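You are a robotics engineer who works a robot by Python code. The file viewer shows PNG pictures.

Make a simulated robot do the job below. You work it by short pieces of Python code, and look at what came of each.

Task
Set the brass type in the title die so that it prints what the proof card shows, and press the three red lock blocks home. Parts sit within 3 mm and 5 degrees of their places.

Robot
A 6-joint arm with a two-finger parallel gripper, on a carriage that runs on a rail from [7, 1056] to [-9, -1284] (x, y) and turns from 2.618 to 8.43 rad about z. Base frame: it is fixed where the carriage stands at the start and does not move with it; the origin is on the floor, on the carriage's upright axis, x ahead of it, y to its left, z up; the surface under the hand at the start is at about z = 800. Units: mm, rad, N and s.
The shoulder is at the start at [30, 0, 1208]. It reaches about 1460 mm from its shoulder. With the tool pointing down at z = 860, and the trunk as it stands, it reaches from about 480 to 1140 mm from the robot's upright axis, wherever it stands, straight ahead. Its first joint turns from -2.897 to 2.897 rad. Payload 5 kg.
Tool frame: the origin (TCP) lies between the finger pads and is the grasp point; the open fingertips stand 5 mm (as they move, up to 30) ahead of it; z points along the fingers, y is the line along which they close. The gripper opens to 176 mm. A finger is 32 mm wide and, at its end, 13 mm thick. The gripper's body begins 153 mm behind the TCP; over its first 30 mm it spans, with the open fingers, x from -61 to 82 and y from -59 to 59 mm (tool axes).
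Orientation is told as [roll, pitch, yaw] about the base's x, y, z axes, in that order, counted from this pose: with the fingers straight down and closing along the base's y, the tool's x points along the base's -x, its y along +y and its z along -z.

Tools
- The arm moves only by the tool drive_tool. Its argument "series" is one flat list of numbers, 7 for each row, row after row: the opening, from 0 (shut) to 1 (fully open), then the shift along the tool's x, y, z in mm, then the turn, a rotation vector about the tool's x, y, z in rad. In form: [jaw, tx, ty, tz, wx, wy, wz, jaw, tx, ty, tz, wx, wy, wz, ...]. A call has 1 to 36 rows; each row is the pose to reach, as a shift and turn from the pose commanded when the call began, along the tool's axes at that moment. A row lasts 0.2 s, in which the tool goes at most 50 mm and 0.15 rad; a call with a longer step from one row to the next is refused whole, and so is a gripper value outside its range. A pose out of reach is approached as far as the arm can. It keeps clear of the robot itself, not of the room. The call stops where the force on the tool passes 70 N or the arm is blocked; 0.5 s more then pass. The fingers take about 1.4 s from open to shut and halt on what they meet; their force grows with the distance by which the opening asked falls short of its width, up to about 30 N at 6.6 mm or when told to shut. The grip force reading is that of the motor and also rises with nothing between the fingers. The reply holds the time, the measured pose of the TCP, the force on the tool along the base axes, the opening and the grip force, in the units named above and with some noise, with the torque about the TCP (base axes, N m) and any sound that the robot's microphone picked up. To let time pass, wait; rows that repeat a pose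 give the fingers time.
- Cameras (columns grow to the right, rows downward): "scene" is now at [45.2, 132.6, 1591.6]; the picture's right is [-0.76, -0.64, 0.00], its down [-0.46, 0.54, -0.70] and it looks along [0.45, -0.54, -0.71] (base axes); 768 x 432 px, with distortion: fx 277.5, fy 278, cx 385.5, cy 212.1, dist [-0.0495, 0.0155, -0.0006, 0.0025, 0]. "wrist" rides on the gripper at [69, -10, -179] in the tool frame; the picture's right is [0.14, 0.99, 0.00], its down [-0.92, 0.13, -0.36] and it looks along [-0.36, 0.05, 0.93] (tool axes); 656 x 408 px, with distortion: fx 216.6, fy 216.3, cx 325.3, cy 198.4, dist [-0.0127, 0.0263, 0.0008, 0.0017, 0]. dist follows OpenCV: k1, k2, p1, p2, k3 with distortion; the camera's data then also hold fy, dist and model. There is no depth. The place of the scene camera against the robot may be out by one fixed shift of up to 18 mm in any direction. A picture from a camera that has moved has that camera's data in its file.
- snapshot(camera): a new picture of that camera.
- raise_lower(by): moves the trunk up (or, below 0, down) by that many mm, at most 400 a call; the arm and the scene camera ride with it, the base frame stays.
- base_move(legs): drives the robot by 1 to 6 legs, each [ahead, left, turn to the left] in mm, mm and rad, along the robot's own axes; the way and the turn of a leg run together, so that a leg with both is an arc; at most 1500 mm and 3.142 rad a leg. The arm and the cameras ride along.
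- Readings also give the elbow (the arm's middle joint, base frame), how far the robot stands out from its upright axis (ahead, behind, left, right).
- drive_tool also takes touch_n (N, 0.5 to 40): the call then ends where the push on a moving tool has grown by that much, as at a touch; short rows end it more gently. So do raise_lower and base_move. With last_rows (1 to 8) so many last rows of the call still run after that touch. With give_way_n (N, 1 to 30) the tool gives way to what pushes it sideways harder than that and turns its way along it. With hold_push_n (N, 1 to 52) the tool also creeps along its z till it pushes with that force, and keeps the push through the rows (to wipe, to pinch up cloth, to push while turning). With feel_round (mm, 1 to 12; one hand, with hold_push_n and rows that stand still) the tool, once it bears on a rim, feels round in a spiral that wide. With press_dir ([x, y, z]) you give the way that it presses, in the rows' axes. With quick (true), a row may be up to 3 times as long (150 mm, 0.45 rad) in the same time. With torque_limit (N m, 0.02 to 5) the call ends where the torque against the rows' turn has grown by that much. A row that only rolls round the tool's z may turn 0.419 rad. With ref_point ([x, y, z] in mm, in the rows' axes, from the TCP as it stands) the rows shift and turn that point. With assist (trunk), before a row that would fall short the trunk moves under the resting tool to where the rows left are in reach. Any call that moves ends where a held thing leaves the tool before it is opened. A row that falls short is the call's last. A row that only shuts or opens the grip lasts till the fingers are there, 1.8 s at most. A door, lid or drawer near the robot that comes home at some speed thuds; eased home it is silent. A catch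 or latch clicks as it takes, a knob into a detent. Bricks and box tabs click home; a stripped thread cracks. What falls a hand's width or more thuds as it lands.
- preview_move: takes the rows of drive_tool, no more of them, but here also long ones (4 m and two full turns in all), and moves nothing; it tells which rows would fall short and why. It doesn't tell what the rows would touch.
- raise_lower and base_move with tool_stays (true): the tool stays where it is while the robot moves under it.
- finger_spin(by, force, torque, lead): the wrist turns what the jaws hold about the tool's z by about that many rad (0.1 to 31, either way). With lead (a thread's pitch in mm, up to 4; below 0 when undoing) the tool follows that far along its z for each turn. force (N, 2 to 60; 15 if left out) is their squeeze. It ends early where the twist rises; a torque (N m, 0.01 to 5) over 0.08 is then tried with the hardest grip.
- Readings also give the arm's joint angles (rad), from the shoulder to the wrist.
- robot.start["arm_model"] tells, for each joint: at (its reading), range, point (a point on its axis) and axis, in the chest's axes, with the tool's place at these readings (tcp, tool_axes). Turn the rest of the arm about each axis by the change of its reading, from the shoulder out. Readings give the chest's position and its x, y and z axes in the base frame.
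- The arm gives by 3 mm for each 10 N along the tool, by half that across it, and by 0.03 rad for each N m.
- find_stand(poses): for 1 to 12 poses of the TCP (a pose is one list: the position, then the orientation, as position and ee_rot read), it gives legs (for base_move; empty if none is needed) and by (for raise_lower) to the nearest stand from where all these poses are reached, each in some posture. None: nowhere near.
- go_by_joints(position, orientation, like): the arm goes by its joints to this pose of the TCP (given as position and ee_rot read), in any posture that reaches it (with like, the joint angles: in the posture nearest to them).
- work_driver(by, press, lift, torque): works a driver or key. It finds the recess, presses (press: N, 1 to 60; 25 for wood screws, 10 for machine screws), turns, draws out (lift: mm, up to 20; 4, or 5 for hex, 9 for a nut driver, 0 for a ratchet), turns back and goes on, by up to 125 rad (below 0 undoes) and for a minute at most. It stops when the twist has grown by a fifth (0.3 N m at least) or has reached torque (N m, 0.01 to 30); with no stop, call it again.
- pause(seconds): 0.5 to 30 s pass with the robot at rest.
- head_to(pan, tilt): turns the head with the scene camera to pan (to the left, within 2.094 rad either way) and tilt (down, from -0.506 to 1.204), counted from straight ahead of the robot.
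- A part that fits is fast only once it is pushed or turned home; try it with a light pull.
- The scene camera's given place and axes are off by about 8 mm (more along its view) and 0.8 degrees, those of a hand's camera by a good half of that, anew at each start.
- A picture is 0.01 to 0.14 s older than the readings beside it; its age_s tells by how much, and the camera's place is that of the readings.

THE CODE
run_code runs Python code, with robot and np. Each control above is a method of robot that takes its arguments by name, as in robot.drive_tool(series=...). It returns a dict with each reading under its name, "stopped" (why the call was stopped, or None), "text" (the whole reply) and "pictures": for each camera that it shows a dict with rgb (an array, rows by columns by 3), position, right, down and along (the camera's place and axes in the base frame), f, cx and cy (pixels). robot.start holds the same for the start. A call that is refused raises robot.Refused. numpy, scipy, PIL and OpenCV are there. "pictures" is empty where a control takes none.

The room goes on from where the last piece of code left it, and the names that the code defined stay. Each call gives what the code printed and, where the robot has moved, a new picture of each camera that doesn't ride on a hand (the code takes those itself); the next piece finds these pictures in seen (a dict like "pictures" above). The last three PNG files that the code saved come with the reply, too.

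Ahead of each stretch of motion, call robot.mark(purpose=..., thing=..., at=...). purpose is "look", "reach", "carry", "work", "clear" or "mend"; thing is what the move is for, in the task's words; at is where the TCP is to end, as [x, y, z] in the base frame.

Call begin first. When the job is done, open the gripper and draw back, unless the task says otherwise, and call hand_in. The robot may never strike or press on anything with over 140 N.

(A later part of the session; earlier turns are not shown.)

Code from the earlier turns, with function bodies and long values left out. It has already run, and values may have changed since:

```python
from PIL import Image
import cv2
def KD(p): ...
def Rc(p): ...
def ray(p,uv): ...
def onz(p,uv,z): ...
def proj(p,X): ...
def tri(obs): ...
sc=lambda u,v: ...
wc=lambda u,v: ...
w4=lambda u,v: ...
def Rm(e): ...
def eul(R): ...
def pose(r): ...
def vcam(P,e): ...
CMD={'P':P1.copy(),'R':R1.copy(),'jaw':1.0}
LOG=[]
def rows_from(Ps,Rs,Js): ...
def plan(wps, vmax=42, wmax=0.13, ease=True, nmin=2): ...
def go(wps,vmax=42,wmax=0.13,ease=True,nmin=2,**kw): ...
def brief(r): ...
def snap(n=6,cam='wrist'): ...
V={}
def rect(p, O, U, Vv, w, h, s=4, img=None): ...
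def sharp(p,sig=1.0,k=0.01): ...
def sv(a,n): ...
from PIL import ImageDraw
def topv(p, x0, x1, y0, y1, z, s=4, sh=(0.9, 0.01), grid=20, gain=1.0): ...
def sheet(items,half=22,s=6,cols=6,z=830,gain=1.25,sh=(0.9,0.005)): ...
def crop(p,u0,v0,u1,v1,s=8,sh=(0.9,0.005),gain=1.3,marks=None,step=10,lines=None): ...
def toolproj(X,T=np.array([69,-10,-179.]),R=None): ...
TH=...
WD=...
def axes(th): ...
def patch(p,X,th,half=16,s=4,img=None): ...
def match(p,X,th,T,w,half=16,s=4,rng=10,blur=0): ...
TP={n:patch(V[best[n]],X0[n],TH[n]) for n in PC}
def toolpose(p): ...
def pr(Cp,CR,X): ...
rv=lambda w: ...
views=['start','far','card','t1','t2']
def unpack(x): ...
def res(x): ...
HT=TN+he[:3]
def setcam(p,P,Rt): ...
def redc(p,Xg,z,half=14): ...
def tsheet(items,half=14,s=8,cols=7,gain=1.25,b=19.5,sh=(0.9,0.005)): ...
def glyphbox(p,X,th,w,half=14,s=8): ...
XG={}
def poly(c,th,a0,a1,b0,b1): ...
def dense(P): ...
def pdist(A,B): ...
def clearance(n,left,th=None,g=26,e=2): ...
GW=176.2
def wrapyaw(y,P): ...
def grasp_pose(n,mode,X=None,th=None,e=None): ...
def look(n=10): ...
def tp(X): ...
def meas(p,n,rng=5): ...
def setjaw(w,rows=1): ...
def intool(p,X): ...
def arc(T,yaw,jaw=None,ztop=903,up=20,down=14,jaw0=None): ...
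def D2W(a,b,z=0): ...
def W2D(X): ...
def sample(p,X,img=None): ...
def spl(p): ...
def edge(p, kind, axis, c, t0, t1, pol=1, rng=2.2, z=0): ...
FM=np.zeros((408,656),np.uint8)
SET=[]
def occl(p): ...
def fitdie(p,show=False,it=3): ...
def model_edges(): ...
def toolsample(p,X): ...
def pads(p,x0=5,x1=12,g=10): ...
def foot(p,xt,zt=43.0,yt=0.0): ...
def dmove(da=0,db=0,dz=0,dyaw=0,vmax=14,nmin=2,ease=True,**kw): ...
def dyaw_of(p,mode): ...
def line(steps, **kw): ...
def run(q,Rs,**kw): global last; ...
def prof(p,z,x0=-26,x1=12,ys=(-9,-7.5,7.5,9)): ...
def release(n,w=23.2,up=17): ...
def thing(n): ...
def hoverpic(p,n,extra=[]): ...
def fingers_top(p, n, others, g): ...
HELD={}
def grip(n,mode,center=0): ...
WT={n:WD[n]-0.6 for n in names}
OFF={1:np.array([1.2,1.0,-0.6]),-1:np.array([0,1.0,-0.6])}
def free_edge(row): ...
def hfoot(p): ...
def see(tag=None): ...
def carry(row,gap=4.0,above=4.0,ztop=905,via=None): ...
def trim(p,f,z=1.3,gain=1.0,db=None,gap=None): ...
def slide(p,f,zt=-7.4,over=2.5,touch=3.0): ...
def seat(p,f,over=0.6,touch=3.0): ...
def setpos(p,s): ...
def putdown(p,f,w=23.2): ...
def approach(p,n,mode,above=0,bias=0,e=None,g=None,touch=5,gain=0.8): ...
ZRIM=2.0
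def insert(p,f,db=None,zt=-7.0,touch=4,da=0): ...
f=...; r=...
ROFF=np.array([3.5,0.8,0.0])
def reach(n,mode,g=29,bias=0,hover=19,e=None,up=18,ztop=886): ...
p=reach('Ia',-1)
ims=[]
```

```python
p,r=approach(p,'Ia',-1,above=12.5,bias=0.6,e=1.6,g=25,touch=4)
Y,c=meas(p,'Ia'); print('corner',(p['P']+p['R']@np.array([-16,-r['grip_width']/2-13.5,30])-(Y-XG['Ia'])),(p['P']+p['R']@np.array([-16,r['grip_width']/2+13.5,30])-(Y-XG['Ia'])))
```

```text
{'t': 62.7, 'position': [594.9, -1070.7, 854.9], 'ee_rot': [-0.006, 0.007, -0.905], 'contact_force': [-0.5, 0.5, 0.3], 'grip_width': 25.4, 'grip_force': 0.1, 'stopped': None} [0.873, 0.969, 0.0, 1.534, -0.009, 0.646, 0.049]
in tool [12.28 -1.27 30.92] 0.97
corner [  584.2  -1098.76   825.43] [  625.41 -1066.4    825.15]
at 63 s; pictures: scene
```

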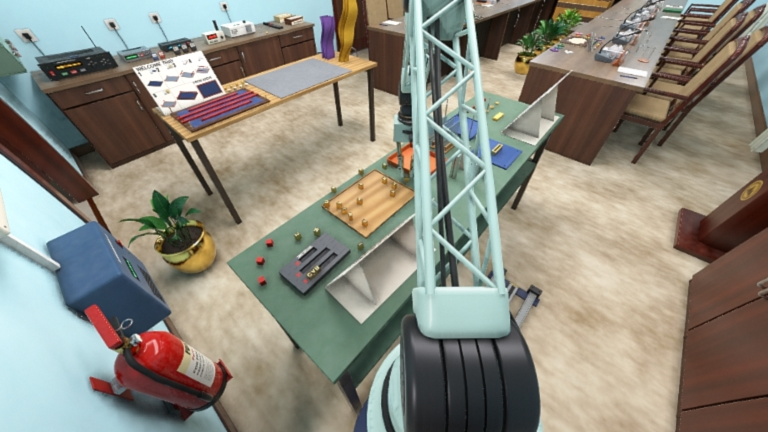

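```python
def grip(n,mode,center=0,pb=None):
    zb=intool(pb,XG[n])[2] if pb is not None else None
    if center:
        T=CMD['P']-axes(TH[n])[1]*center; r=run(np.array([list((T+CMD['P'])/2)+[CMD['yaw'],20/GW],list(T)+[CMD['yaw'],12/GW],list(T)+[CMD['yaw'],12/GW]]),[CMD['R']]*3)
    else: r=setjaw(12)
    brief(r); p=look(); V['g'+n]=p; Y,c=meas(p,n); t=intool(p,Y)
    zs=[t[2],r['position'][2]-XG[n][2],CMD['P'][2]-XG[n][2]]+([zb] if zb is not None else []); z=np.mean(zs)
    t=HT+(t-HT)*(z-HT[2])/(t[2]-HT[2]); print('held',n,t,round(c,2),np.array(zs))
    HELD.update(n=n,mode=mode,x=t[0],z=t[2],w=WD[n]); sv(crop(p,280,145,360,235,7),'b.png'); return p,r
p,r=approach(p,'Ia',-1,bias=0.6,e=1.7,gain=0.7)
assert not r['stopped']
p,r=grip('Ia',-1,pb=p)
assert 19<r['grip_width']<21
WT['Ia']=WT['Ib']=10.3
OFF[-1]=np.array([1.5,2.4,0.0])
p,f=carry(1,above=5.5)
```

```text
{'t': 64.0, 'position': [594.2, -1071.3, 843.5], 'ee_rot': [-0.006, 0.007, -0.905], 'contact_force': [0.1, -0.4, 0.5], 'grip_width': 25.4, 'grip_force': 0.1, 'stopped': None} [0.874, 0.983, 0.0, 1.532, -0.009, 0.634, 0.047]
in tool [12.9   0.1  18.96] 0.98
{'t': 65.2, 'position': [594.2, -1071.3, 843.4], 'ee_rot': [-0.007, 0.006, -0.896], 'contact_force': [-0.2, 0.7, 0.1], 'grip_width': 20.1, 'grip_force': 29.6, 'stopped': None} [0.874, 0.983, 0.0, 1.532, -0.009, 0.634, 0.04]
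held Ia [12.94 -0.03 18.83] 0.95 [18.87 18.87 18.6  18.96]
{'t': 69.1, 'position': [518.4, -532.2, 869.3], 'ee_rot': [0.001, 0.001, -1.526], 'contact_force': [0.6, -0.3, 0.0], 'grip_width': 20.1, 'grip_force': 29.5, 'stopped': None} [0.265, 0.709, 0.0, 2.419, 0.005, 0.014, 1.265]
foot a,b,z [-56.94  -1.     6.45] gap 5.49 dyaw 0.1 tilt [0.63 0.59] cmd-act [ 3.01  3.42 -0.95] n 63 13 rms 0.18
at 69 s; pictures: scene, b.png
```

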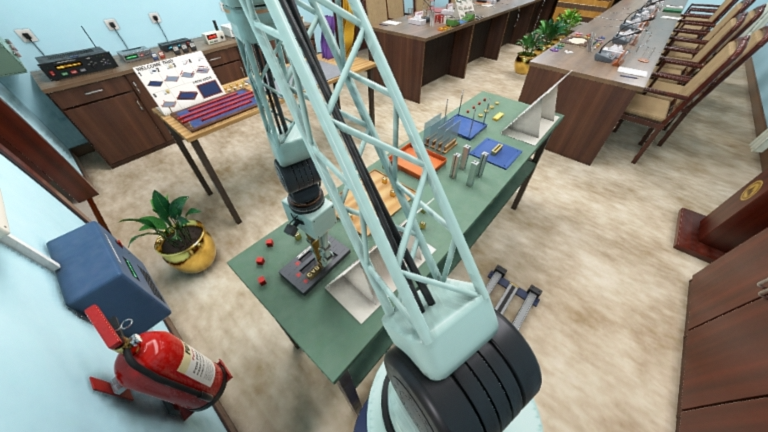

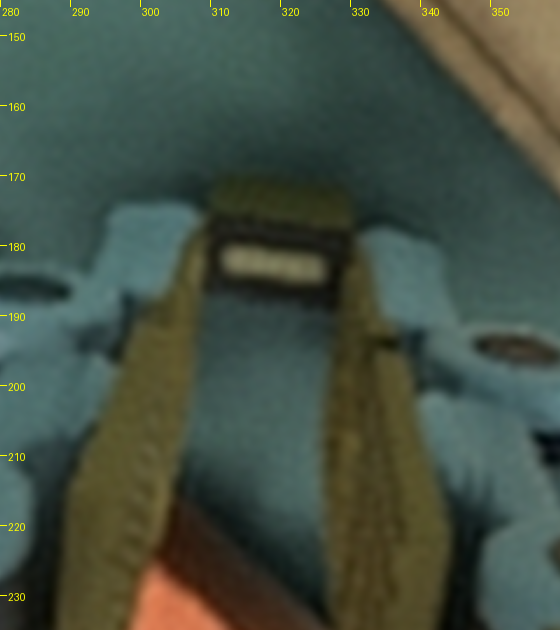

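```python
def finish(p,f,relax=1.0,gap=3.0,tol=0.9):
    p,f=trim(p,f,db=-f[1]-relax,z=3.4,gap=gap)
    if abs(f[1])>tol:
        p,f=trim(p,f,db=-f[1]*0.82,z=3.2)
        if abs(f[1])>tol: return p,f,False
    p,f,r=insert(p,f)
    if r['stopped'] or f[2]>-5: return p,f,False
    p,f,r=slide(p,f)
    sv(crop(p,275,125,365,245,7),'a.png')
    return p,f,bool(r['stopped'])
p,f,ok=finish(p,f); print(ok)
```

```text
db -0.00 [0.0, -0.3, -1.1] [0.26, 0.716, 0.0, 2.417, 0.003, 0.009, 1.272]
foot a,b,z [-54.42   0.13   3.56] gap 2.96 dyaw -1.0 tilt [0.41 0.58] cmd-act [ 2.97  2.27 -1.11] n 62 12 rms 0.18
force [-0.3, -0.7, -0.9]
foot a,b,z [-54.19   0.08  -8.47] gap 2.73 dyaw -1.2 tilt [-1.03 -0.29] cmd-act [2.7  2.15 0.35] n 63 13 rms 0.15
STOPPED stopped in row 3: the force on the tool changed by as much as was asked; the commanded pose now lies on the row's line, as far along as the tool got
force [-0.4, -1.7, -0.1]
foot a,b,z [-51.87   0.09  -7.9 ] gap 0.41 dyaw -1.0 tilt [0.42 0.56] cmd-act [ 2.35  2.2  -0.21] n 59 11 rms 0.16
True
at 72 s; pictures: scene, a.png
```

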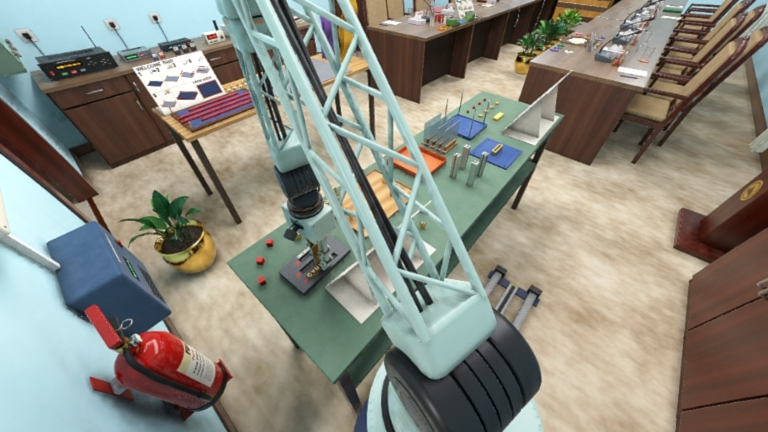

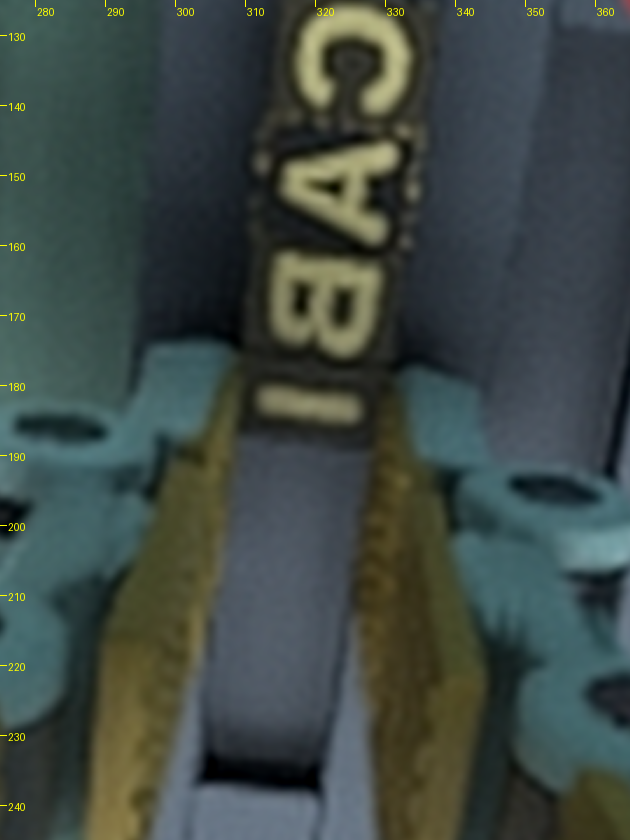

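```python
WT['Ia']=WT['Ib']=11.3
def sidefaces(n,k=3,s=6):
    rows=[]
    for sg in(1,-1):
        rt,dn=axes(TH[n]); nrm=sg*dn; C=XG[n]+nrm*10-[0,0,14]; c=[]
        for v,pp in V.items():
            d=pp['position']-C; L=np.linalg.norm(d); cs=d@nrm/L; uv=proj(pp,C)[0]
            if cs>0.05 and (-d)@pp['along']>0 and 6<uv[0]<650 and 6<uv[1]<355 and (v in views or not FM[int(uv[1]),int(uv[0])]):
                ca=(-d/L)@pp['along']; c.append((cs/L**2/ca**3*(0.3 if v in('far','start') else 1),v))
        c.sort(reverse=True); ims=[]
        for sc_,v in c[:k]:
            pp=V[v]; key=('sh',(0.9,0.005))
            if key not in pp: pp[key]=sharp(pp,0.9,0.005)
            a=rect(pp,C-sg*rt*12+[0,0,18],sg*rt,[0,0,-1],24,36,s,pp[key]); im=Image.fromarray(np.clip(a*1.7,0,255).astype(np.uint8)); ImageDraw.Draw(im).text((2,2),'%s %s %s'%(n,'dn' if sg>0 else 'up',v),fill='cyan'); ims.append(np.array(im))
        while len(ims)<k: ims.append(np.zeros((36*s,24*s,3),np.uint8))
        rows.append(np.hstack(ims))
    return np.hstack(rows)
sv(np.vstack([sidefaces(n,4) for n in('Nb','Na','Ib','S','0')]),'a.png')
```

```text
at 72 s; pictures: a.png
```

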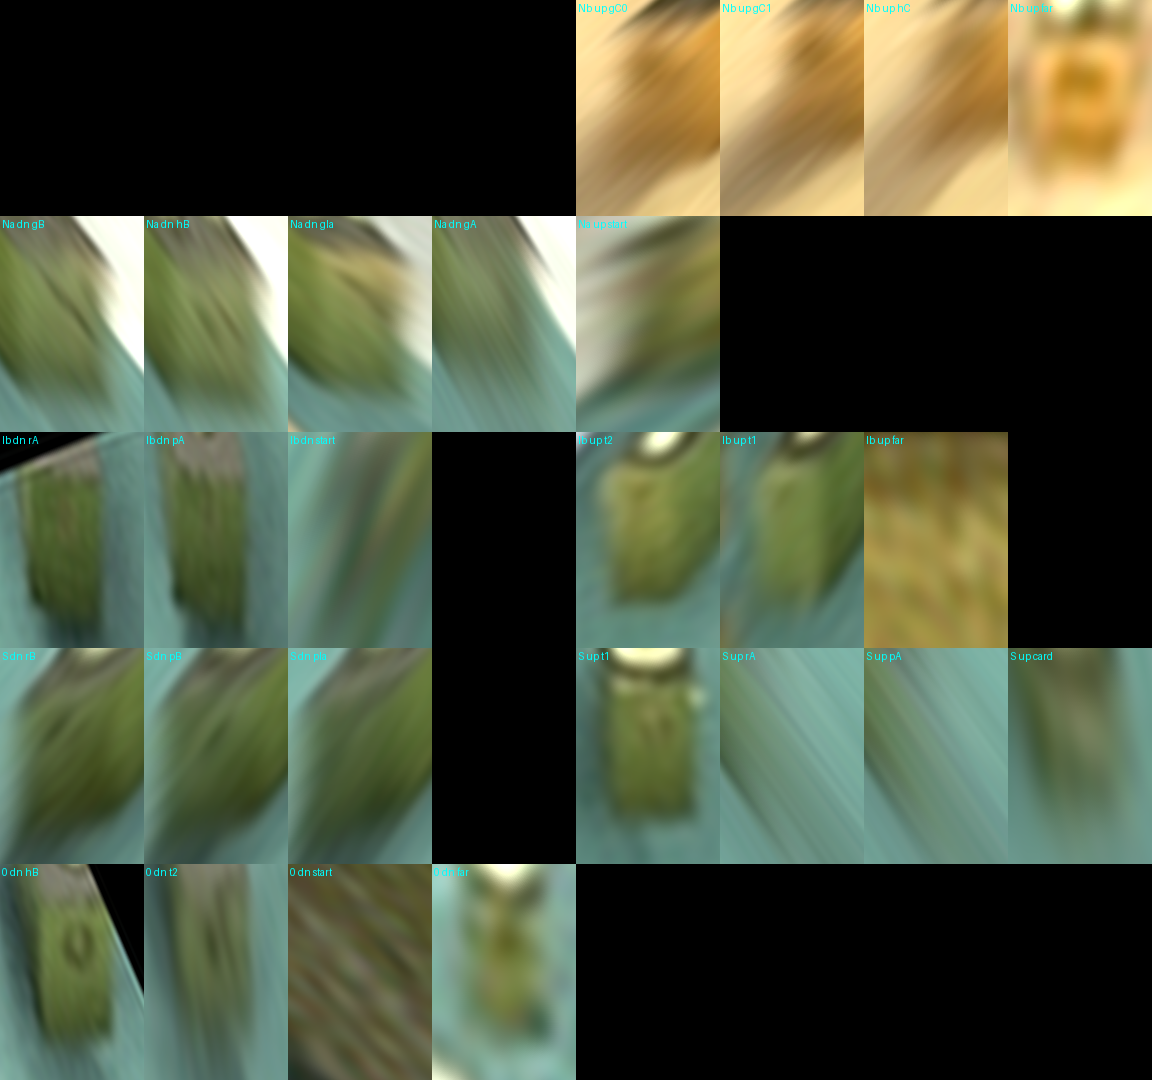

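```python
def face(n,v,sg,s=6,gain=1.3):
    pp=V[v]; rt,dn=axes(TH[n]); C=XG[n]+sg*dn*10-[0,0,14]; key=('sh',(0.9,0.005))
    if v in('far','start'): key=('sh',(0.9,0.02))
    if key not in pp: pp[key]=sharp(pp,*key[1])
    a=rect(pp,C-sg*rt*12+[0,0,18],sg*rt,[0,0,-1],24,36,s,pp[key]); im=Image.fromarray(np.clip(a*gain,0,255).astype(np.uint8)); ImageDraw.Draw(im).text((2,2),'%s %s %s'%(n,'dn' if sg>0 else 'up',v),fill='cyan'); return np.array(im)
r1=np.hstack([face(n,'far',sg) for n,sg in(('Nb',-1),('A',-1),('5',-1),('Ta',-1),('R',-1),('H',-1),('B',1),('Eb',1))])
r2=np.hstack([face(n,'start',sg) for n,sg in(('Nb',-1),('A',-1),('5',-1),('F',-1),('Tb',-1),('Ea',1),('U',1),('Eb',1))])
sv(np.vstack([r1,r2]),'a.png')
for v in('hIa','gIa'): print(v,proj(V[v],XG['Nb']),V[v]['position'])
sv(np.hstack([crop(V['hIa'],430,0,530,70,7),crop(V['gIa'],430,0,530,70,7)]),'b.png')
```

```text
hIa [[613.14  -3.54]] [  549.52 -1017.52  1037.15]
gIa [[659.76 -13.05]] [  550.21 -1017.7   1018.53]
at 72 s; pictures: a.png, b.png
```

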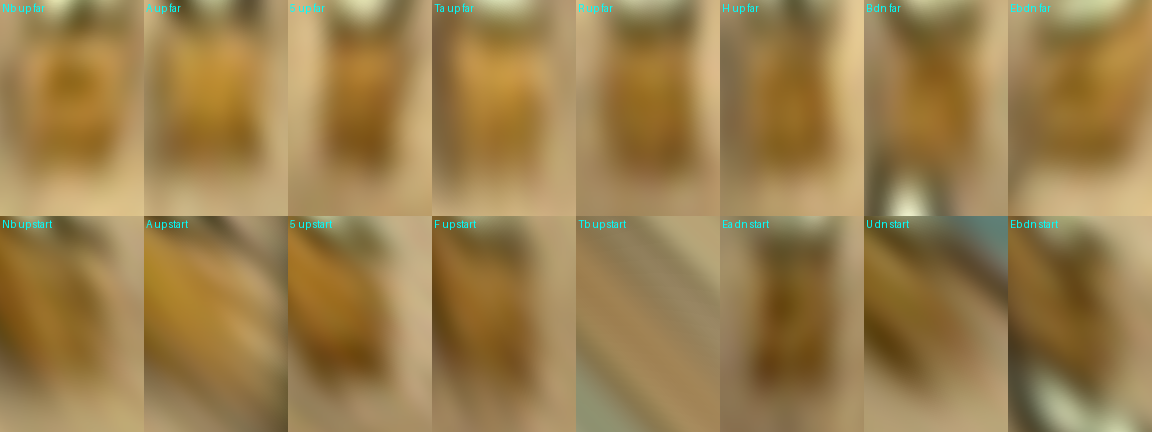

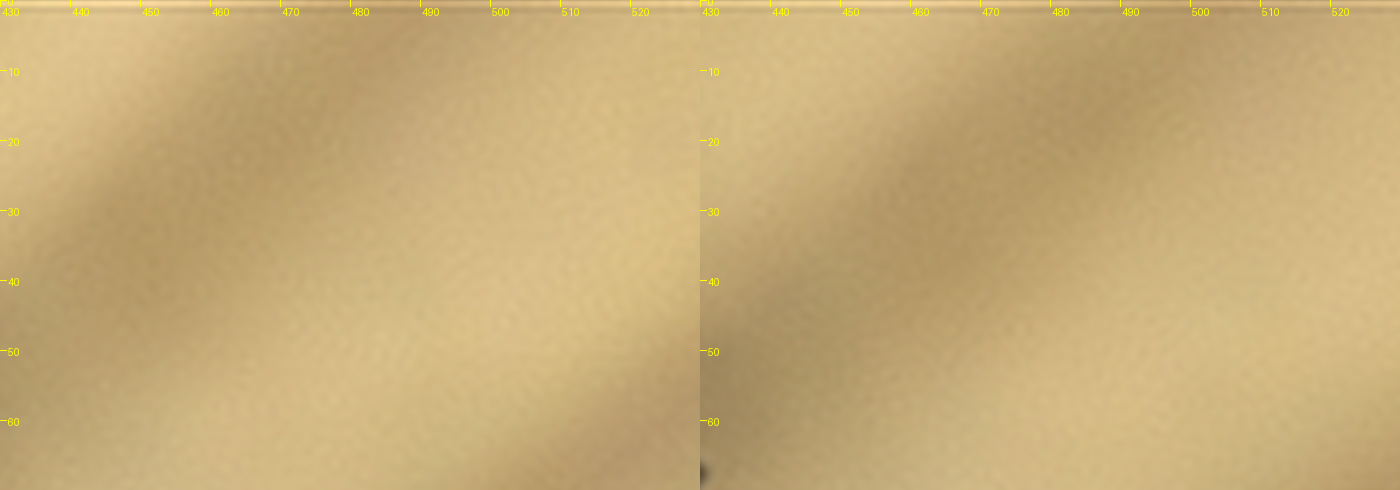

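```python
def flip(n): TH[n]=(TH[n]+180); TP[n]=TP[n][::-1,::-1].copy()
flip('Nb')
p=putdown(p,f); print([ (s['n'],np.round(setpos(p,s),2)) for s in SET])
ROFF=np.array([4.0,2.0,0.0])
p=reach('Nb',1); hoverpic(p,'Nb',['Ea','Tb','Eb'])
```

```text
STOPPED stopped in row 2: the force on the tool changed by as much as was asked; the commanded pose now lies on the row's line, as far along as the tool got
force [-0.1, 0.1, 0.7]
open 22.8 [0.5, 0.0, 0.4]
set Ia a -52.01 b -0.07 c 0.98 tcp [-63.99  -0.54  34.43]
[('C', array([-7.55, -0.12,  0.98])), ('A', array([-23.31,  -0.31,   0.92])), ('B', array([-38.66,  -0.04,   0.98])), ('Ia', array([-52.01,  -0.07,   0.98]))]
{'t': 76.4, 'position': [640.4, -810.9, 868.8], 'ee_rot': [-0.009, 0.004, -1.413], 'contact_force': [-0.2, 0.6, 0.0], 'grip_width': 28.8, 'grip_force': 0.1, 'stopped': None} [0.597, 0.829, 0.0, 1.899, -0.007, 0.421, 0.833]
seen Nb [ 1.74 -1.33] 0.89 in tool [-10.41   0.72  38.67] yaw err 0.01 cmd-act [ 4.55  1.55 -0.69]
at 76 s; pictures: scene, b.png, a.png
```

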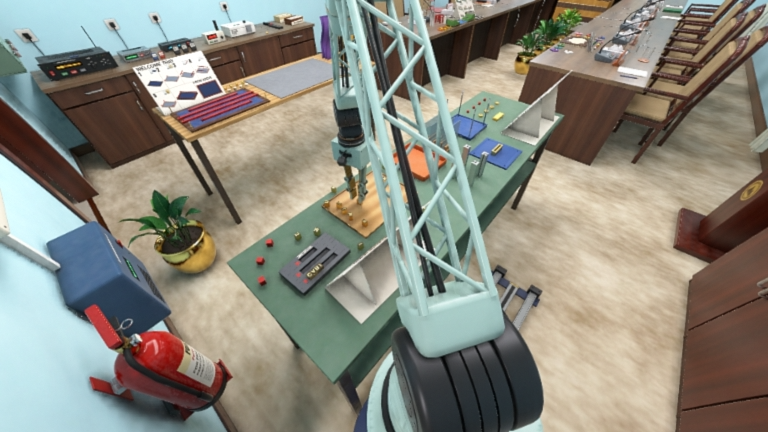

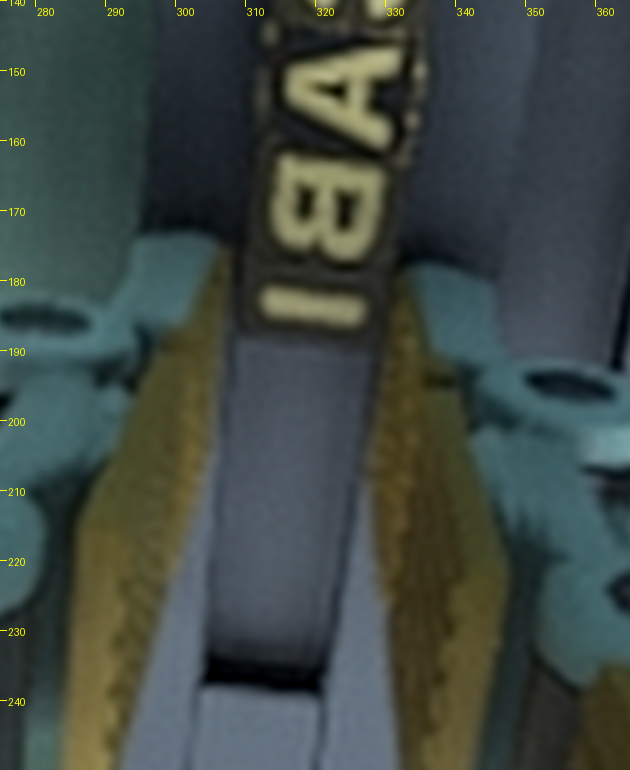

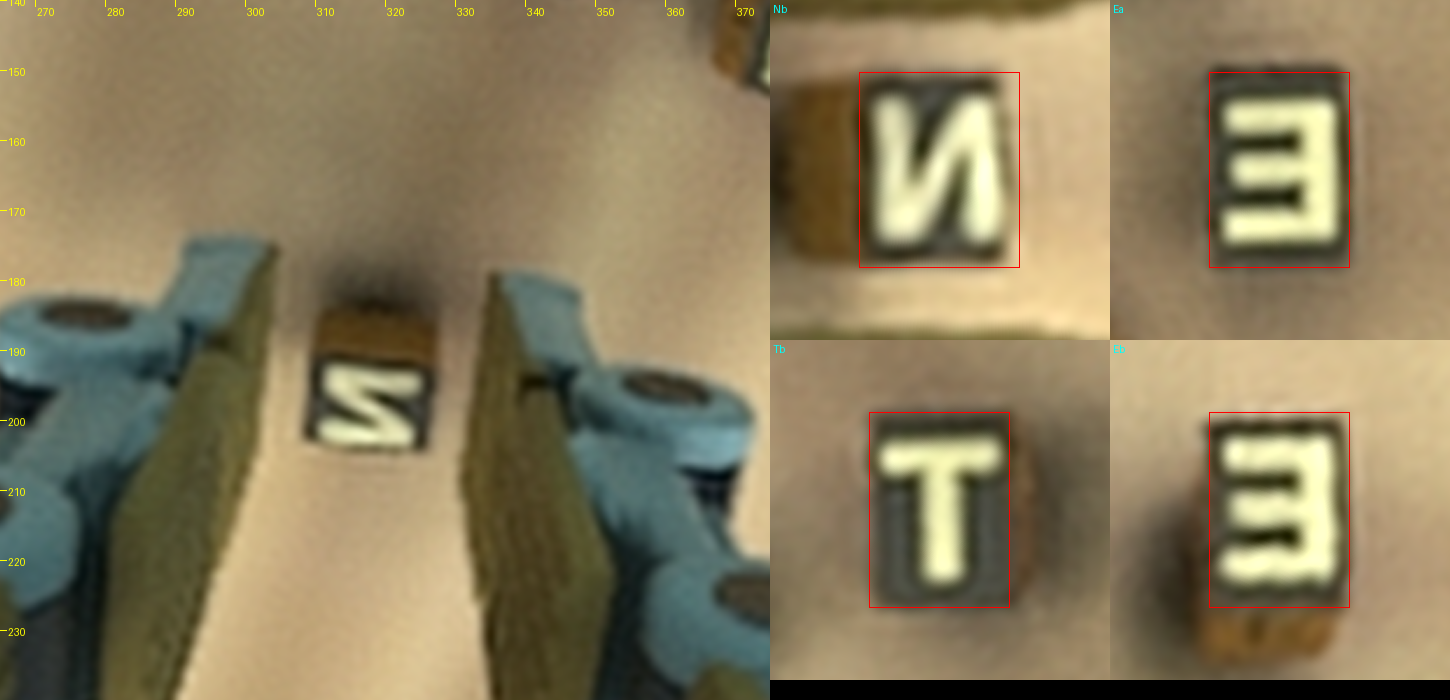

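```python
def take(p,n,mode,bias=0,e=None,gain=0.8):
    p,r=approach(p,n,mode,bias=bias,e=e,gain=gain)
    assert not r['stopped']
    t=intool(p,meas(p,n)[0]); c=t[1]*mode   # hand's offset toward the letter's foot
    p,r=grip(n,mode,center=(c*0.7 if abs(c)>1.0 else 0),pb=p)
    assert 19<r['grip_width']<21
    return p
p=take(p,'Nb',1,e=2.4)
OFF[1]=np.array([2.0,2.0,0.0]); OFF[-1]=np.array([2.7,2.4,-0.3])
p,f=carry(1,above=5.5)
```

```text
{'t': 77.8, 'position': [641.6, -813.4, 849.1], 'ee_rot': [-0.006, -0.002, -1.413], 'contact_force': [0.7, -0.1, 0.1], 'grip_width': 28.8, 'grip_force': 0.0, 'stopped': None} [0.595, 0.855, 0.0, 1.901, -0.012, 0.391, 0.84]
in tool [-9.82 -0.06 18.33] 0.89
{'t': 79.0, 'position': [641.5, -813.4, 849.1], 'ee_rot': [-0.005, -0.001, -1.414], 'contact_force': [0.1, 1.0, 0.3], 'grip_width': 19.8, 'grip_force': 29.5, 'stopped': None} [0.595, 0.855, 0.0, 1.901, -0.012, 0.389, 0.84]
held Nb [-9.97 -0.02 18.52] 0.8 [18.24 18.89 18.6  18.34]
{'t': 84.8, 'position': [520.8, -544.5, 868.4], 'ee_rot': [0.005, -0.002, 1.608], 'contact_force': [0.0, -0.1, -0.2], 'grip_width': 19.8, 'grip_force': 29.4, 'stopped': None} [0.286, 0.714, 0.0, 2.405, 0.04, 0.028, -1.925]
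foot a,b,z [-69.88  -0.15   5.42] gap 4.52 dyaw 8.7 tilt [ 4.62 -2.19] cmd-act [2.61 2.04 0.1 ] n 64 15 rms 0.14
at 85 s; pictures: scene, b.png
```

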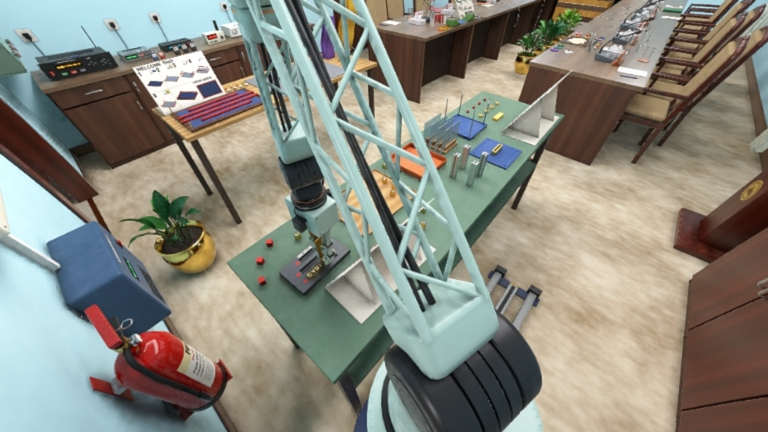

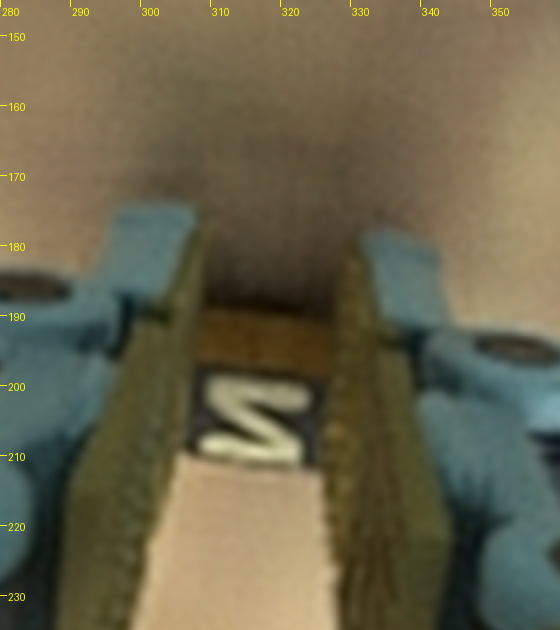

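```python
WT['Nb']=WT['Na']=15.0
p,f,ok=finish(p,f); print(ok)
```

```text
db -0.85 [0.3, 0.2, -0.5] [0.281, 0.717, 0.0, 2.41, 0.04, 0.017, -1.93]
foot a,b,z [-67.48  -1.31   2.73] gap 2.32 dyaw 0.3 tilt [ 5.79 -0.67] cmd-act [1.87 2.22 0.75] n 69 15 rms 0.12
db 1.08 [-0.7, -0.1, -0.2] [0.281, 0.717, 0.0, 2.407, 0.035, 0.024, -1.932]
foot a,b,z [-67.68   0.33   3.7 ] gap 2.52 dyaw -7.9 tilt [ 5.01 -3.76] cmd-act [2.19 1.6  0.29] n 69 15 rms 0.16
STOPPED stopped in row 5: the force on the tool changed by as much as was asked; the commanded pose now lies on the row's line, as far along as the tool got
force [0.7, -0.6, -0.3]
foot a,b,z [-67.04  -0.1    0.15] gap 1.88 dyaw -8.0 tilt [ 2.8  -1.21] cmd-act [ 1.45  1.85 -0.49] n 65 15 rms 0.10
False
at 88 s; pictures: scene
```

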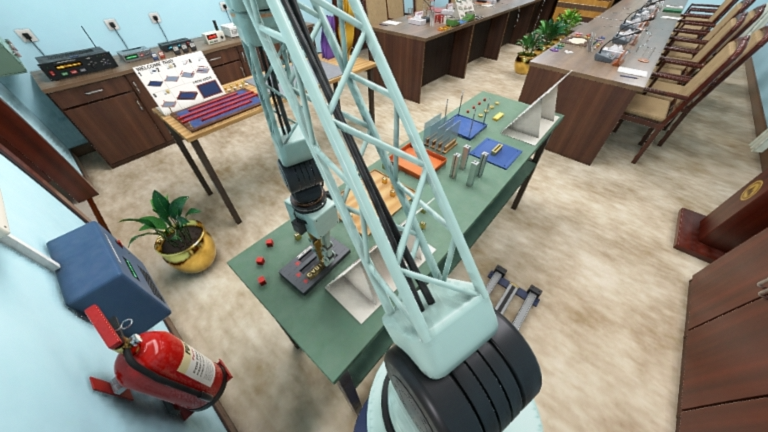

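```python
def inhand(p,ref):
    # shift of the held piece's picture against the one taken at the grip, in px
    x=HELD['x']; uv=tp([[x,0,HELD['z']]])[0]; u,v=int(round(uv[0])),int(round(uv[1]))
    g=lambda q:cv2.resize(q['rgbf'][v-12:v+13,u-12:u+13,1],None,fx=8,fy=8,interpolation=cv2.INTER_CUBIC)
    A,B=g(p),g(ref); h=int(HELD['w']/2*8)-6; T=B[100-h:100+h,100-64:100+64]
    M=cv2.matchTemplate(A,T,cv2.TM_CCOEFF_NORMED); ci,cj=100-h,36; M2=M[ci-24:ci+25,cj-24:cj+25]; i,j=np.unravel_index(M2.argmax(),M2.shape); return (j-24)/8,(i-24)/8,round(float(M2.max()),2)
print(inhand(p,V['pNb']),inhand(p,V['gNb']))
sv(np.hstack([crop(V['pNb'],280,160,360,260,8),crop(p,280,160,360,260,8)]),'a.png')
print(LOG[-1])
```

```text
(np.float64(0.0), np.float64(0.0), 1.0) (np.float64(-0.125), np.float64(-0.5), 0.8)
t: 87.7
position: [521.0, -540.3, 861.7]
ee_rot: [0.003, -0.001, 1.626]
contact_force: [0.7, -0.6, -0.3]
moment: [0.03, -0.11, -0.02]
grip_width: 19.8
grip_force: 29.9
joint angles: [0.279, 0.723, 0.0, 2.409, 0.035, 0.012, -1.93]
elbow: [473.0, -528.8, 1666.6]
joints allow a turn about the tool's z of: [6.283, -3.142]
trunk travel left (down, up): [-175.0, 175.0]
robot x, y, heading: [-1.5, -404.6, 0.007]
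stands out: [594.0, 247.0, 1691.0, 1113.0]
chest position: [-3.4, -403.0, 1206.7]
chest axes: [[1.0, 0.0088, 0.0001], [-0.0088, 1.0, 0.0], [-0.0001, 0.0, 1.0]]
head pan, tilt: [-0.871, 0.789]
stopped in row 5: the force on the tool changed by as much as was asked; the commanded pose now lies on the row's line, as far along as the tool got
at 88 s; pictures: a.png
```

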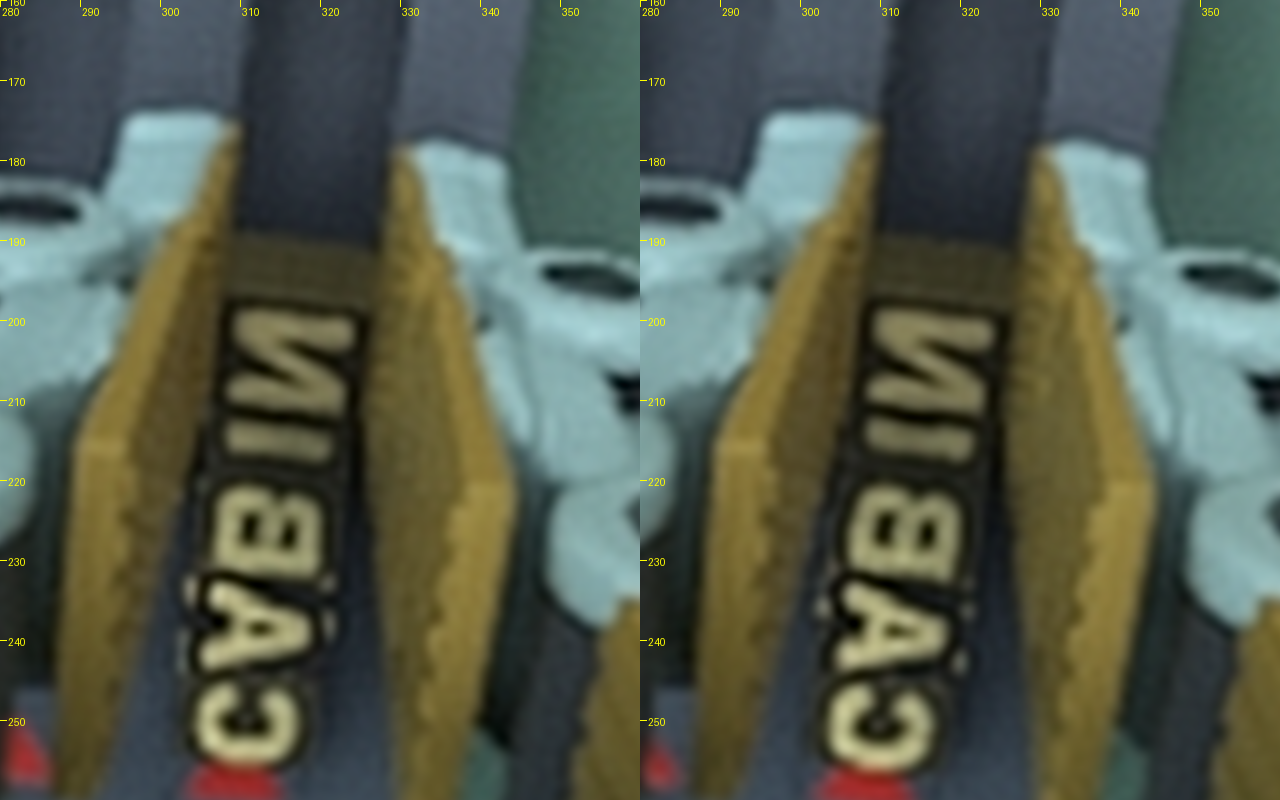

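```python
r=line([(0,0.1,-1),(0,0.1,-2.5),(0,0.1,-4.5),(0,0.1,-7.0)],touch_n=4); print(r['contact_force'],r['moment']); p,f=see()
if not r['stopped']:
    p,f,r=slide(p,f)
sv(crop(p,275,160,365,280,7),'a.png')
```

```text
[0.6, 0.0, -0.6] [-0.08, -0.12, 0.0]
foot a,b,z [-67.1    0.05  -6.05] gap 1.94 dyaw -7.7 tilt [ 5.25 -0.35] cmd-act [ 1.46  1.71 -1.3 ] n 65 15 rms 0.11
STOPPED stopped in row 4: the force on the tool changed by as much as was asked; the commanded pose now lies on the row's line, as far along as the tool got
force [0.9, -1.0, -0.2]
foot a,b,z [-65.17  -0.01  -7.91] gap 0.01 dyaw -7.3 tilt [2.58 0.15] cmd-act [ 1.46  1.88 -0.8 ] n 69 15 rms 0.14
at 90 s; pictures: scene, a.png
```

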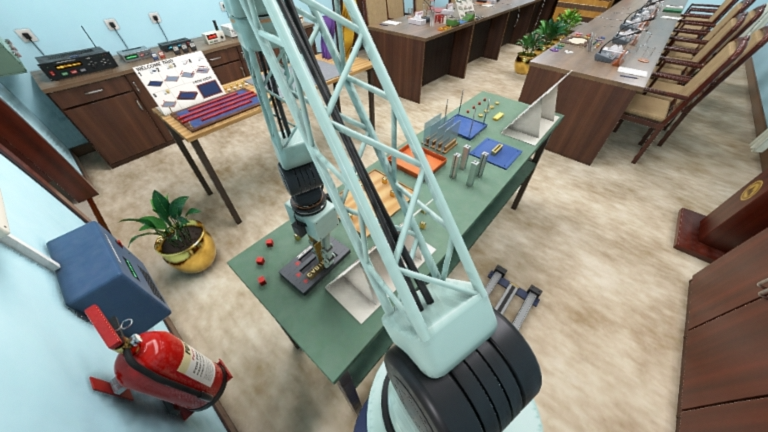

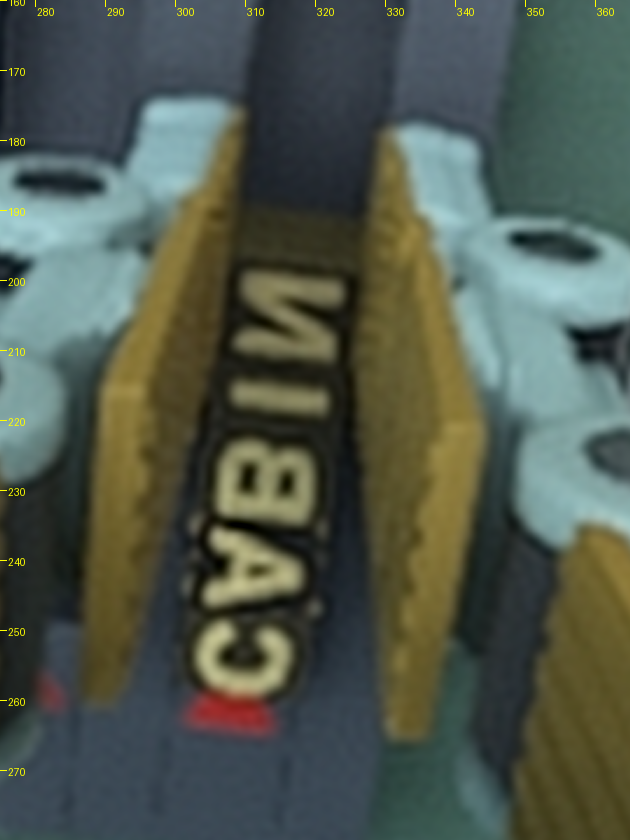

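```python
def trim(p,f,z=3.4,db=None,gap=None,yg=0.0):
    db=-f[1]*0.82 if db is None else db
    da=0 if gap is None else (HELD['edge']-f[0]-WT[HELD['n']]/2)-gap
    dy=dyaw_of(p,HELD['mode'])
    r=dmove(da=da,db=db,dz=z-f[2],dyaw=(dy*0.4 if abs(dy)>0.008 else 0),touch_n=5); print('db %.2f'%db,r['contact_force'],r['joint angles']); return see()
p=putdown(p,f); print([ (s['n'],np.round(setpos(p,s),2)) for s in SET])
ROFF=np.array([4.0,1.5,0.0])
p=reach('Ea',-1,g=26.5,bias=0.7); hoverpic(p,'Ea',['Tb','Eb','U'])
```

```text
force [0.9, -0.6, -1.6]
open 23.4 [-0.1, 0.2, 0.2]
set Nb a -65.76 b -0.09 c 0.96 tcp [-75.19   0.1   33.43]
[('C', array([-8.06,  0.17,  0.98])), ('A', array([-23.85,   0.03,   0.9 ])), ('B', array([-39.  ,   0.12,   0.97])), ('Ia', array([-52.45,   0.05,   0.98])), ('Nb', array([-65.76,  -0.06,   0.96]))]
{'t': 93.5, 'position': [615.7, -730.3, 869.3], 'ee_rot': [0.009, 0.002, 0.993], 'contact_force': [-0.6, 0.9, 0.2], 'grip_width': 26.7, 'grip_force': 0.1, 'stopped': None} [0.515, 0.784, 0.0, 2.049, -0.01, 0.318, -1.489]
seen Ea [-0.79 -0.33] 0.93 in tool [10.68 -0.59 37.93] yaw err 0.16 cmd-act [3.57 1.72 0.12]
at 93 s; pictures: scene, b.png, a.png
```

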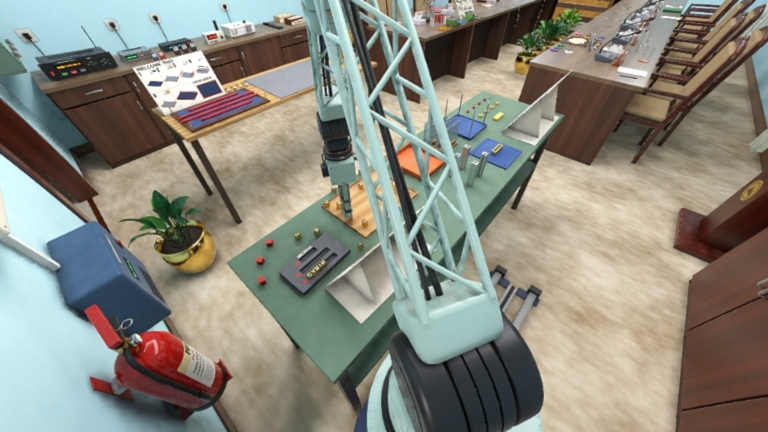

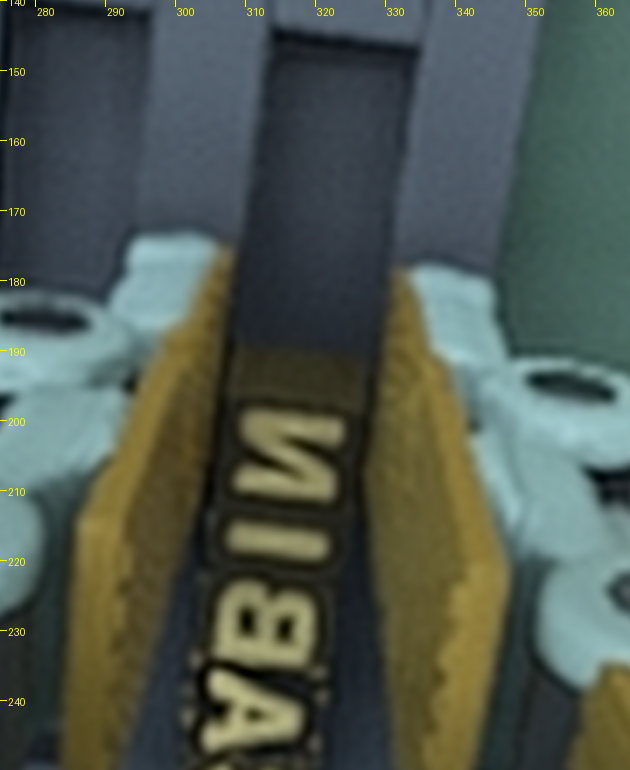

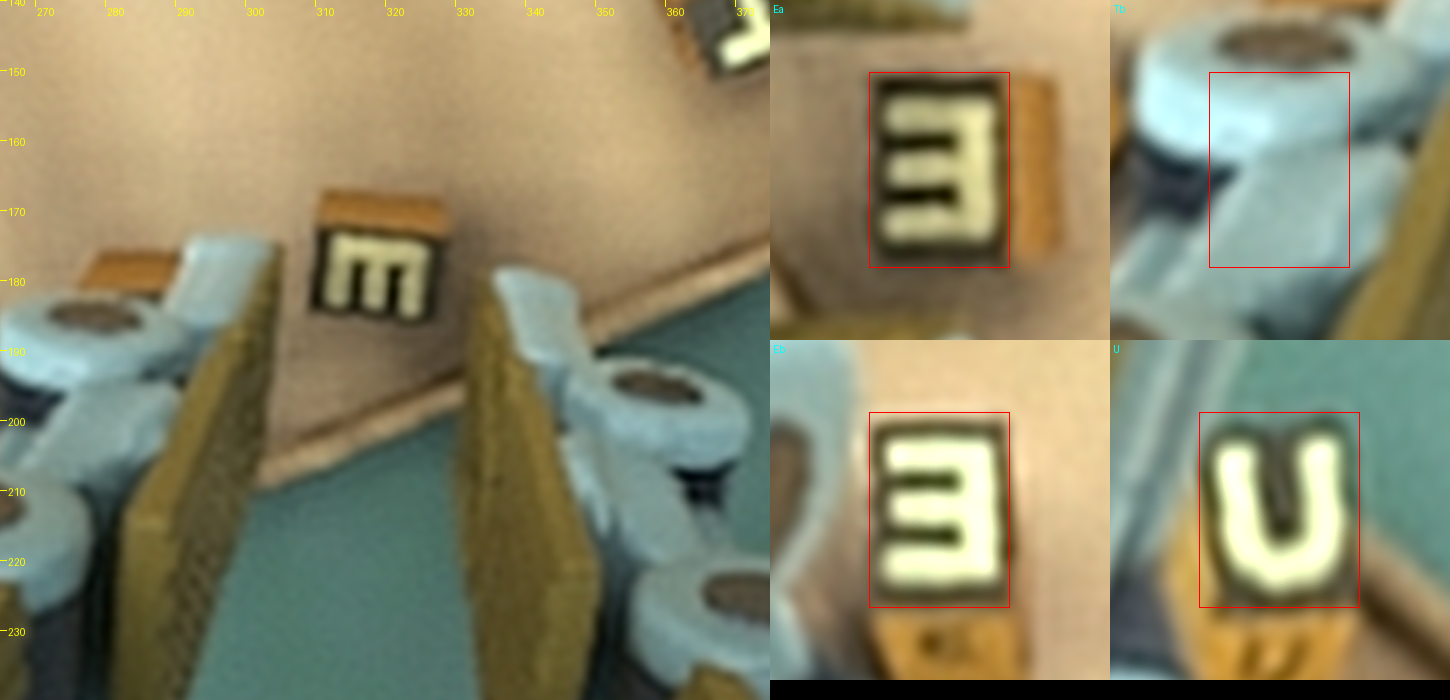

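```python
p=take(p,'Ea',-1,bias=0.6,e=2.3)
WT['Ea']=WT['Eb']=14.0
OFF[-1]=np.array([1.8,2.4,-0.3])
p,f=carry(1,above=5.5)
```

```text
{'t': 95.0, 'position': [615.0, -730.6, 848.3], 'ee_rot': [0.005, 0.006, 0.996], 'contact_force': [-0.1, -0.2, -0.2], 'grip_width': 27.2, 'grip_force': 0.0, 'stopped': None} [0.515, 0.813, 0.0, 2.053, -0.019, 0.283, -1.48]
in tool [10.03 -0.8  19.39] 0.96
{'t': 95.5, 'position': [615.4, -731.0, 848.4], 'ee_rot': [0.003, 0.007, 0.992], 'contact_force': [-0.6, 0.7, 0.1], 'grip_width': 20.1, 'grip_force': 21.1, 'stopped': None} [0.515, 0.813, 0.0, 2.051, -0.019, 0.283, -1.482]
held Ea [10.13  0.02 18.92] 0.91 [19.5  18.19 18.6  19.39]
{'t': 100.6, 'position': [520.5, -556.7, 868.3], 'ee_rot': [-0.009, 0.005, -1.523], 'contact_force': [-0.4, 0.5, 0.0], 'grip_width': 20.1, 'grip_force': 29.4, 'stopped': None} [0.312, 0.717, 0.0, 2.393, 0.042, 0.044, 1.176]
foot a,b,z [-84.19  -0.88   4.43] gap 3.92 dyaw -5.3 tilt [-9.06  4.87] cmd-act [1.93 2.84 0.82] n 74 15 rms 0.14
at 101 s; pictures: scene, b.png
```

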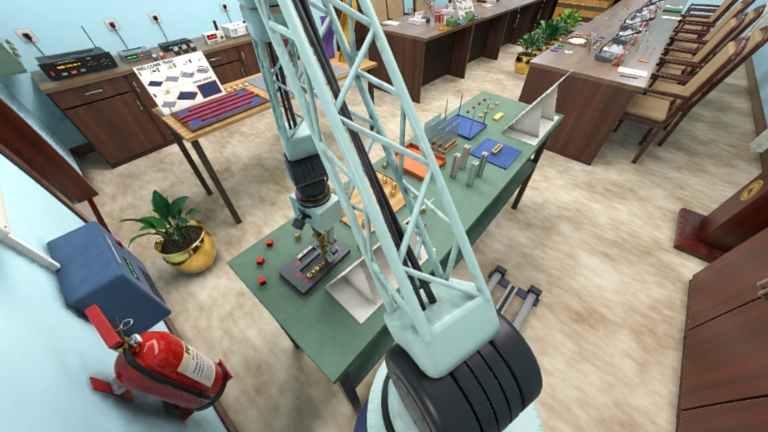

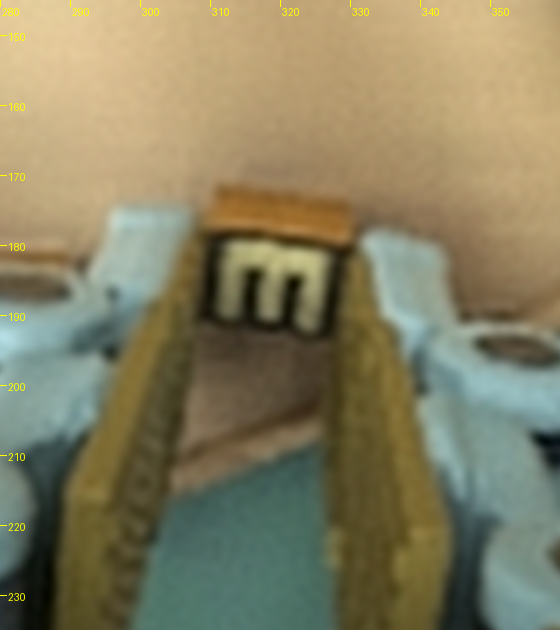

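```python
def finish(p,f,relax=0.55,gap=3.2,tol=0.95):
    p,f=trim(p,f,db=-f[1]-relax,z=3.5,gap=gap)
    if abs(f[1])>tol:
        p,f=trim(p,f,db=-f[1]*0.75,z=3.3)
        if abs(f[1])>tol: return p,f,False
    p,f,r=insert(p,f,touch=5)
    if r['stopped'] or f[2]>-5: return p,f,False
    p,f,r=slide(p,f)
    sv(crop(p,275,125,365,245,7),'a.png')
    return p,f,bool(r['stopped'])
p,f,ok=finish(p,f); print(ok)
```

```text
db 0.33 [-0.1, -0.4, -1.5] [0.311, 0.716, 0.0, 2.4, 0.017, 0.028, 1.21]
foot a,b,z [-84.18  -0.27   3.93] gap 3.91 dyaw 3.2 tilt [-0.26  0.45] cmd-act [2.46 3.03 0.34] n 72 15 rms 0.13
force [-0.3, -0.1, -0.5]
foot a,b,z [-83.59   0.29  -6.17] gap 3.33 dyaw 1.0 tilt [-3.26  2.44] cmd-act [ 1.96  2.54 -0.46] n 74 15 rms 0.14
STOPPED stopped in row 5: the force on the tool changed by as much as was asked; the commanded pose now lies on the row's line, as far along as the tool got
force [-1.4, -2.3, -0.1]
foot a,b,z [-79.26   0.21  -6.66] gap -1.00 dyaw 1.2 tilt [-4.76  0.3 ] cmd-act [ 1.64  2.55 -1.23] n 75 15 rms 0.17
True
at 104 s; pictures: scene, a.png
```

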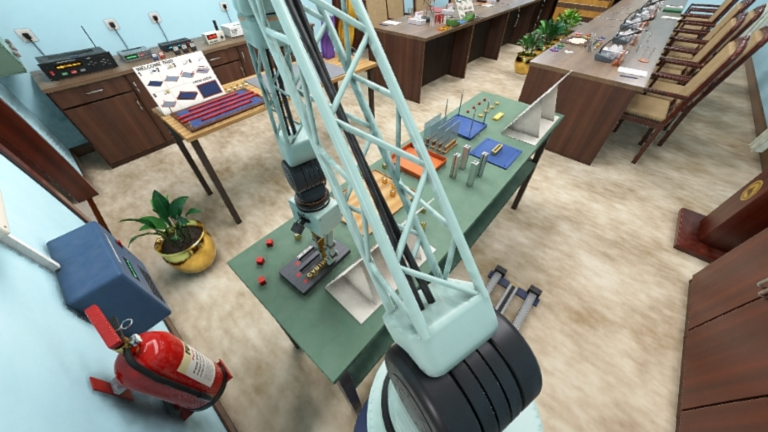

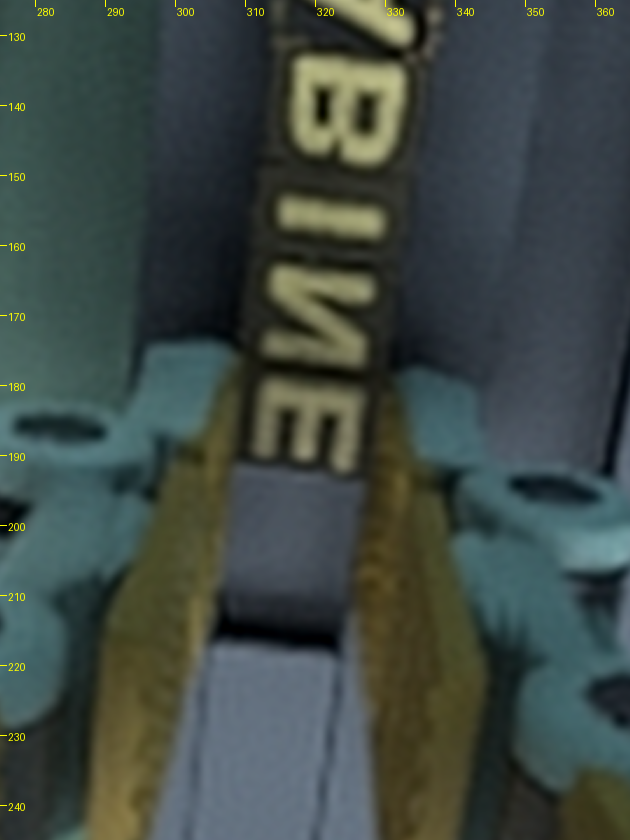

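```python
p=putdown(p,f); print([ (s['n'],np.round(setpos(p,s),2)) for s in SET])
ROFF=np.array([4.5,1.5,0.0])
p=reach('Ta',-1); hoverpic(p,'Ta',['H','R'])
```

```text
force [-1.1, -0.3, -0.8]
open 23.4 [0.1, 0.6, -0.1]
set Ea a -79.55 b 0.29 c 0.91 tcp [-89.58   0.62  34.45]
[('C', array([-7.51, -0.07,  0.98])), ('A', array([-23.33,  -0.21,   0.94])), ('B', array([-38.63,   0.06,   0.97])), ('Ia', array([-52.  ,   0.18,   0.98])), ('Nb', array([-65.24,   0.04,   0.97])), ('Ea', array([-79.55,   0.29,   0.91]))]
{'t': 108.4, 'position': [574.8, -954.0, 868.4], 'ee_rot': [-0.007, 0.002, -1.313], 'contact_force': [0.0, 0.5, -0.4], 'grip_width': 27.8, 'grip_force': 0.1, 'stopped': None} [0.794, 0.859, 0.0, 1.805, -0.01, 0.482, 0.536]
seen Ta [-0.02  0.51] 0.84 in tool [11.52 -2.07 37.48] yaw err 0.16 cmd-act [2.09 1.65 0.54]
at 108 s; pictures: scene, b.png, a.png
```

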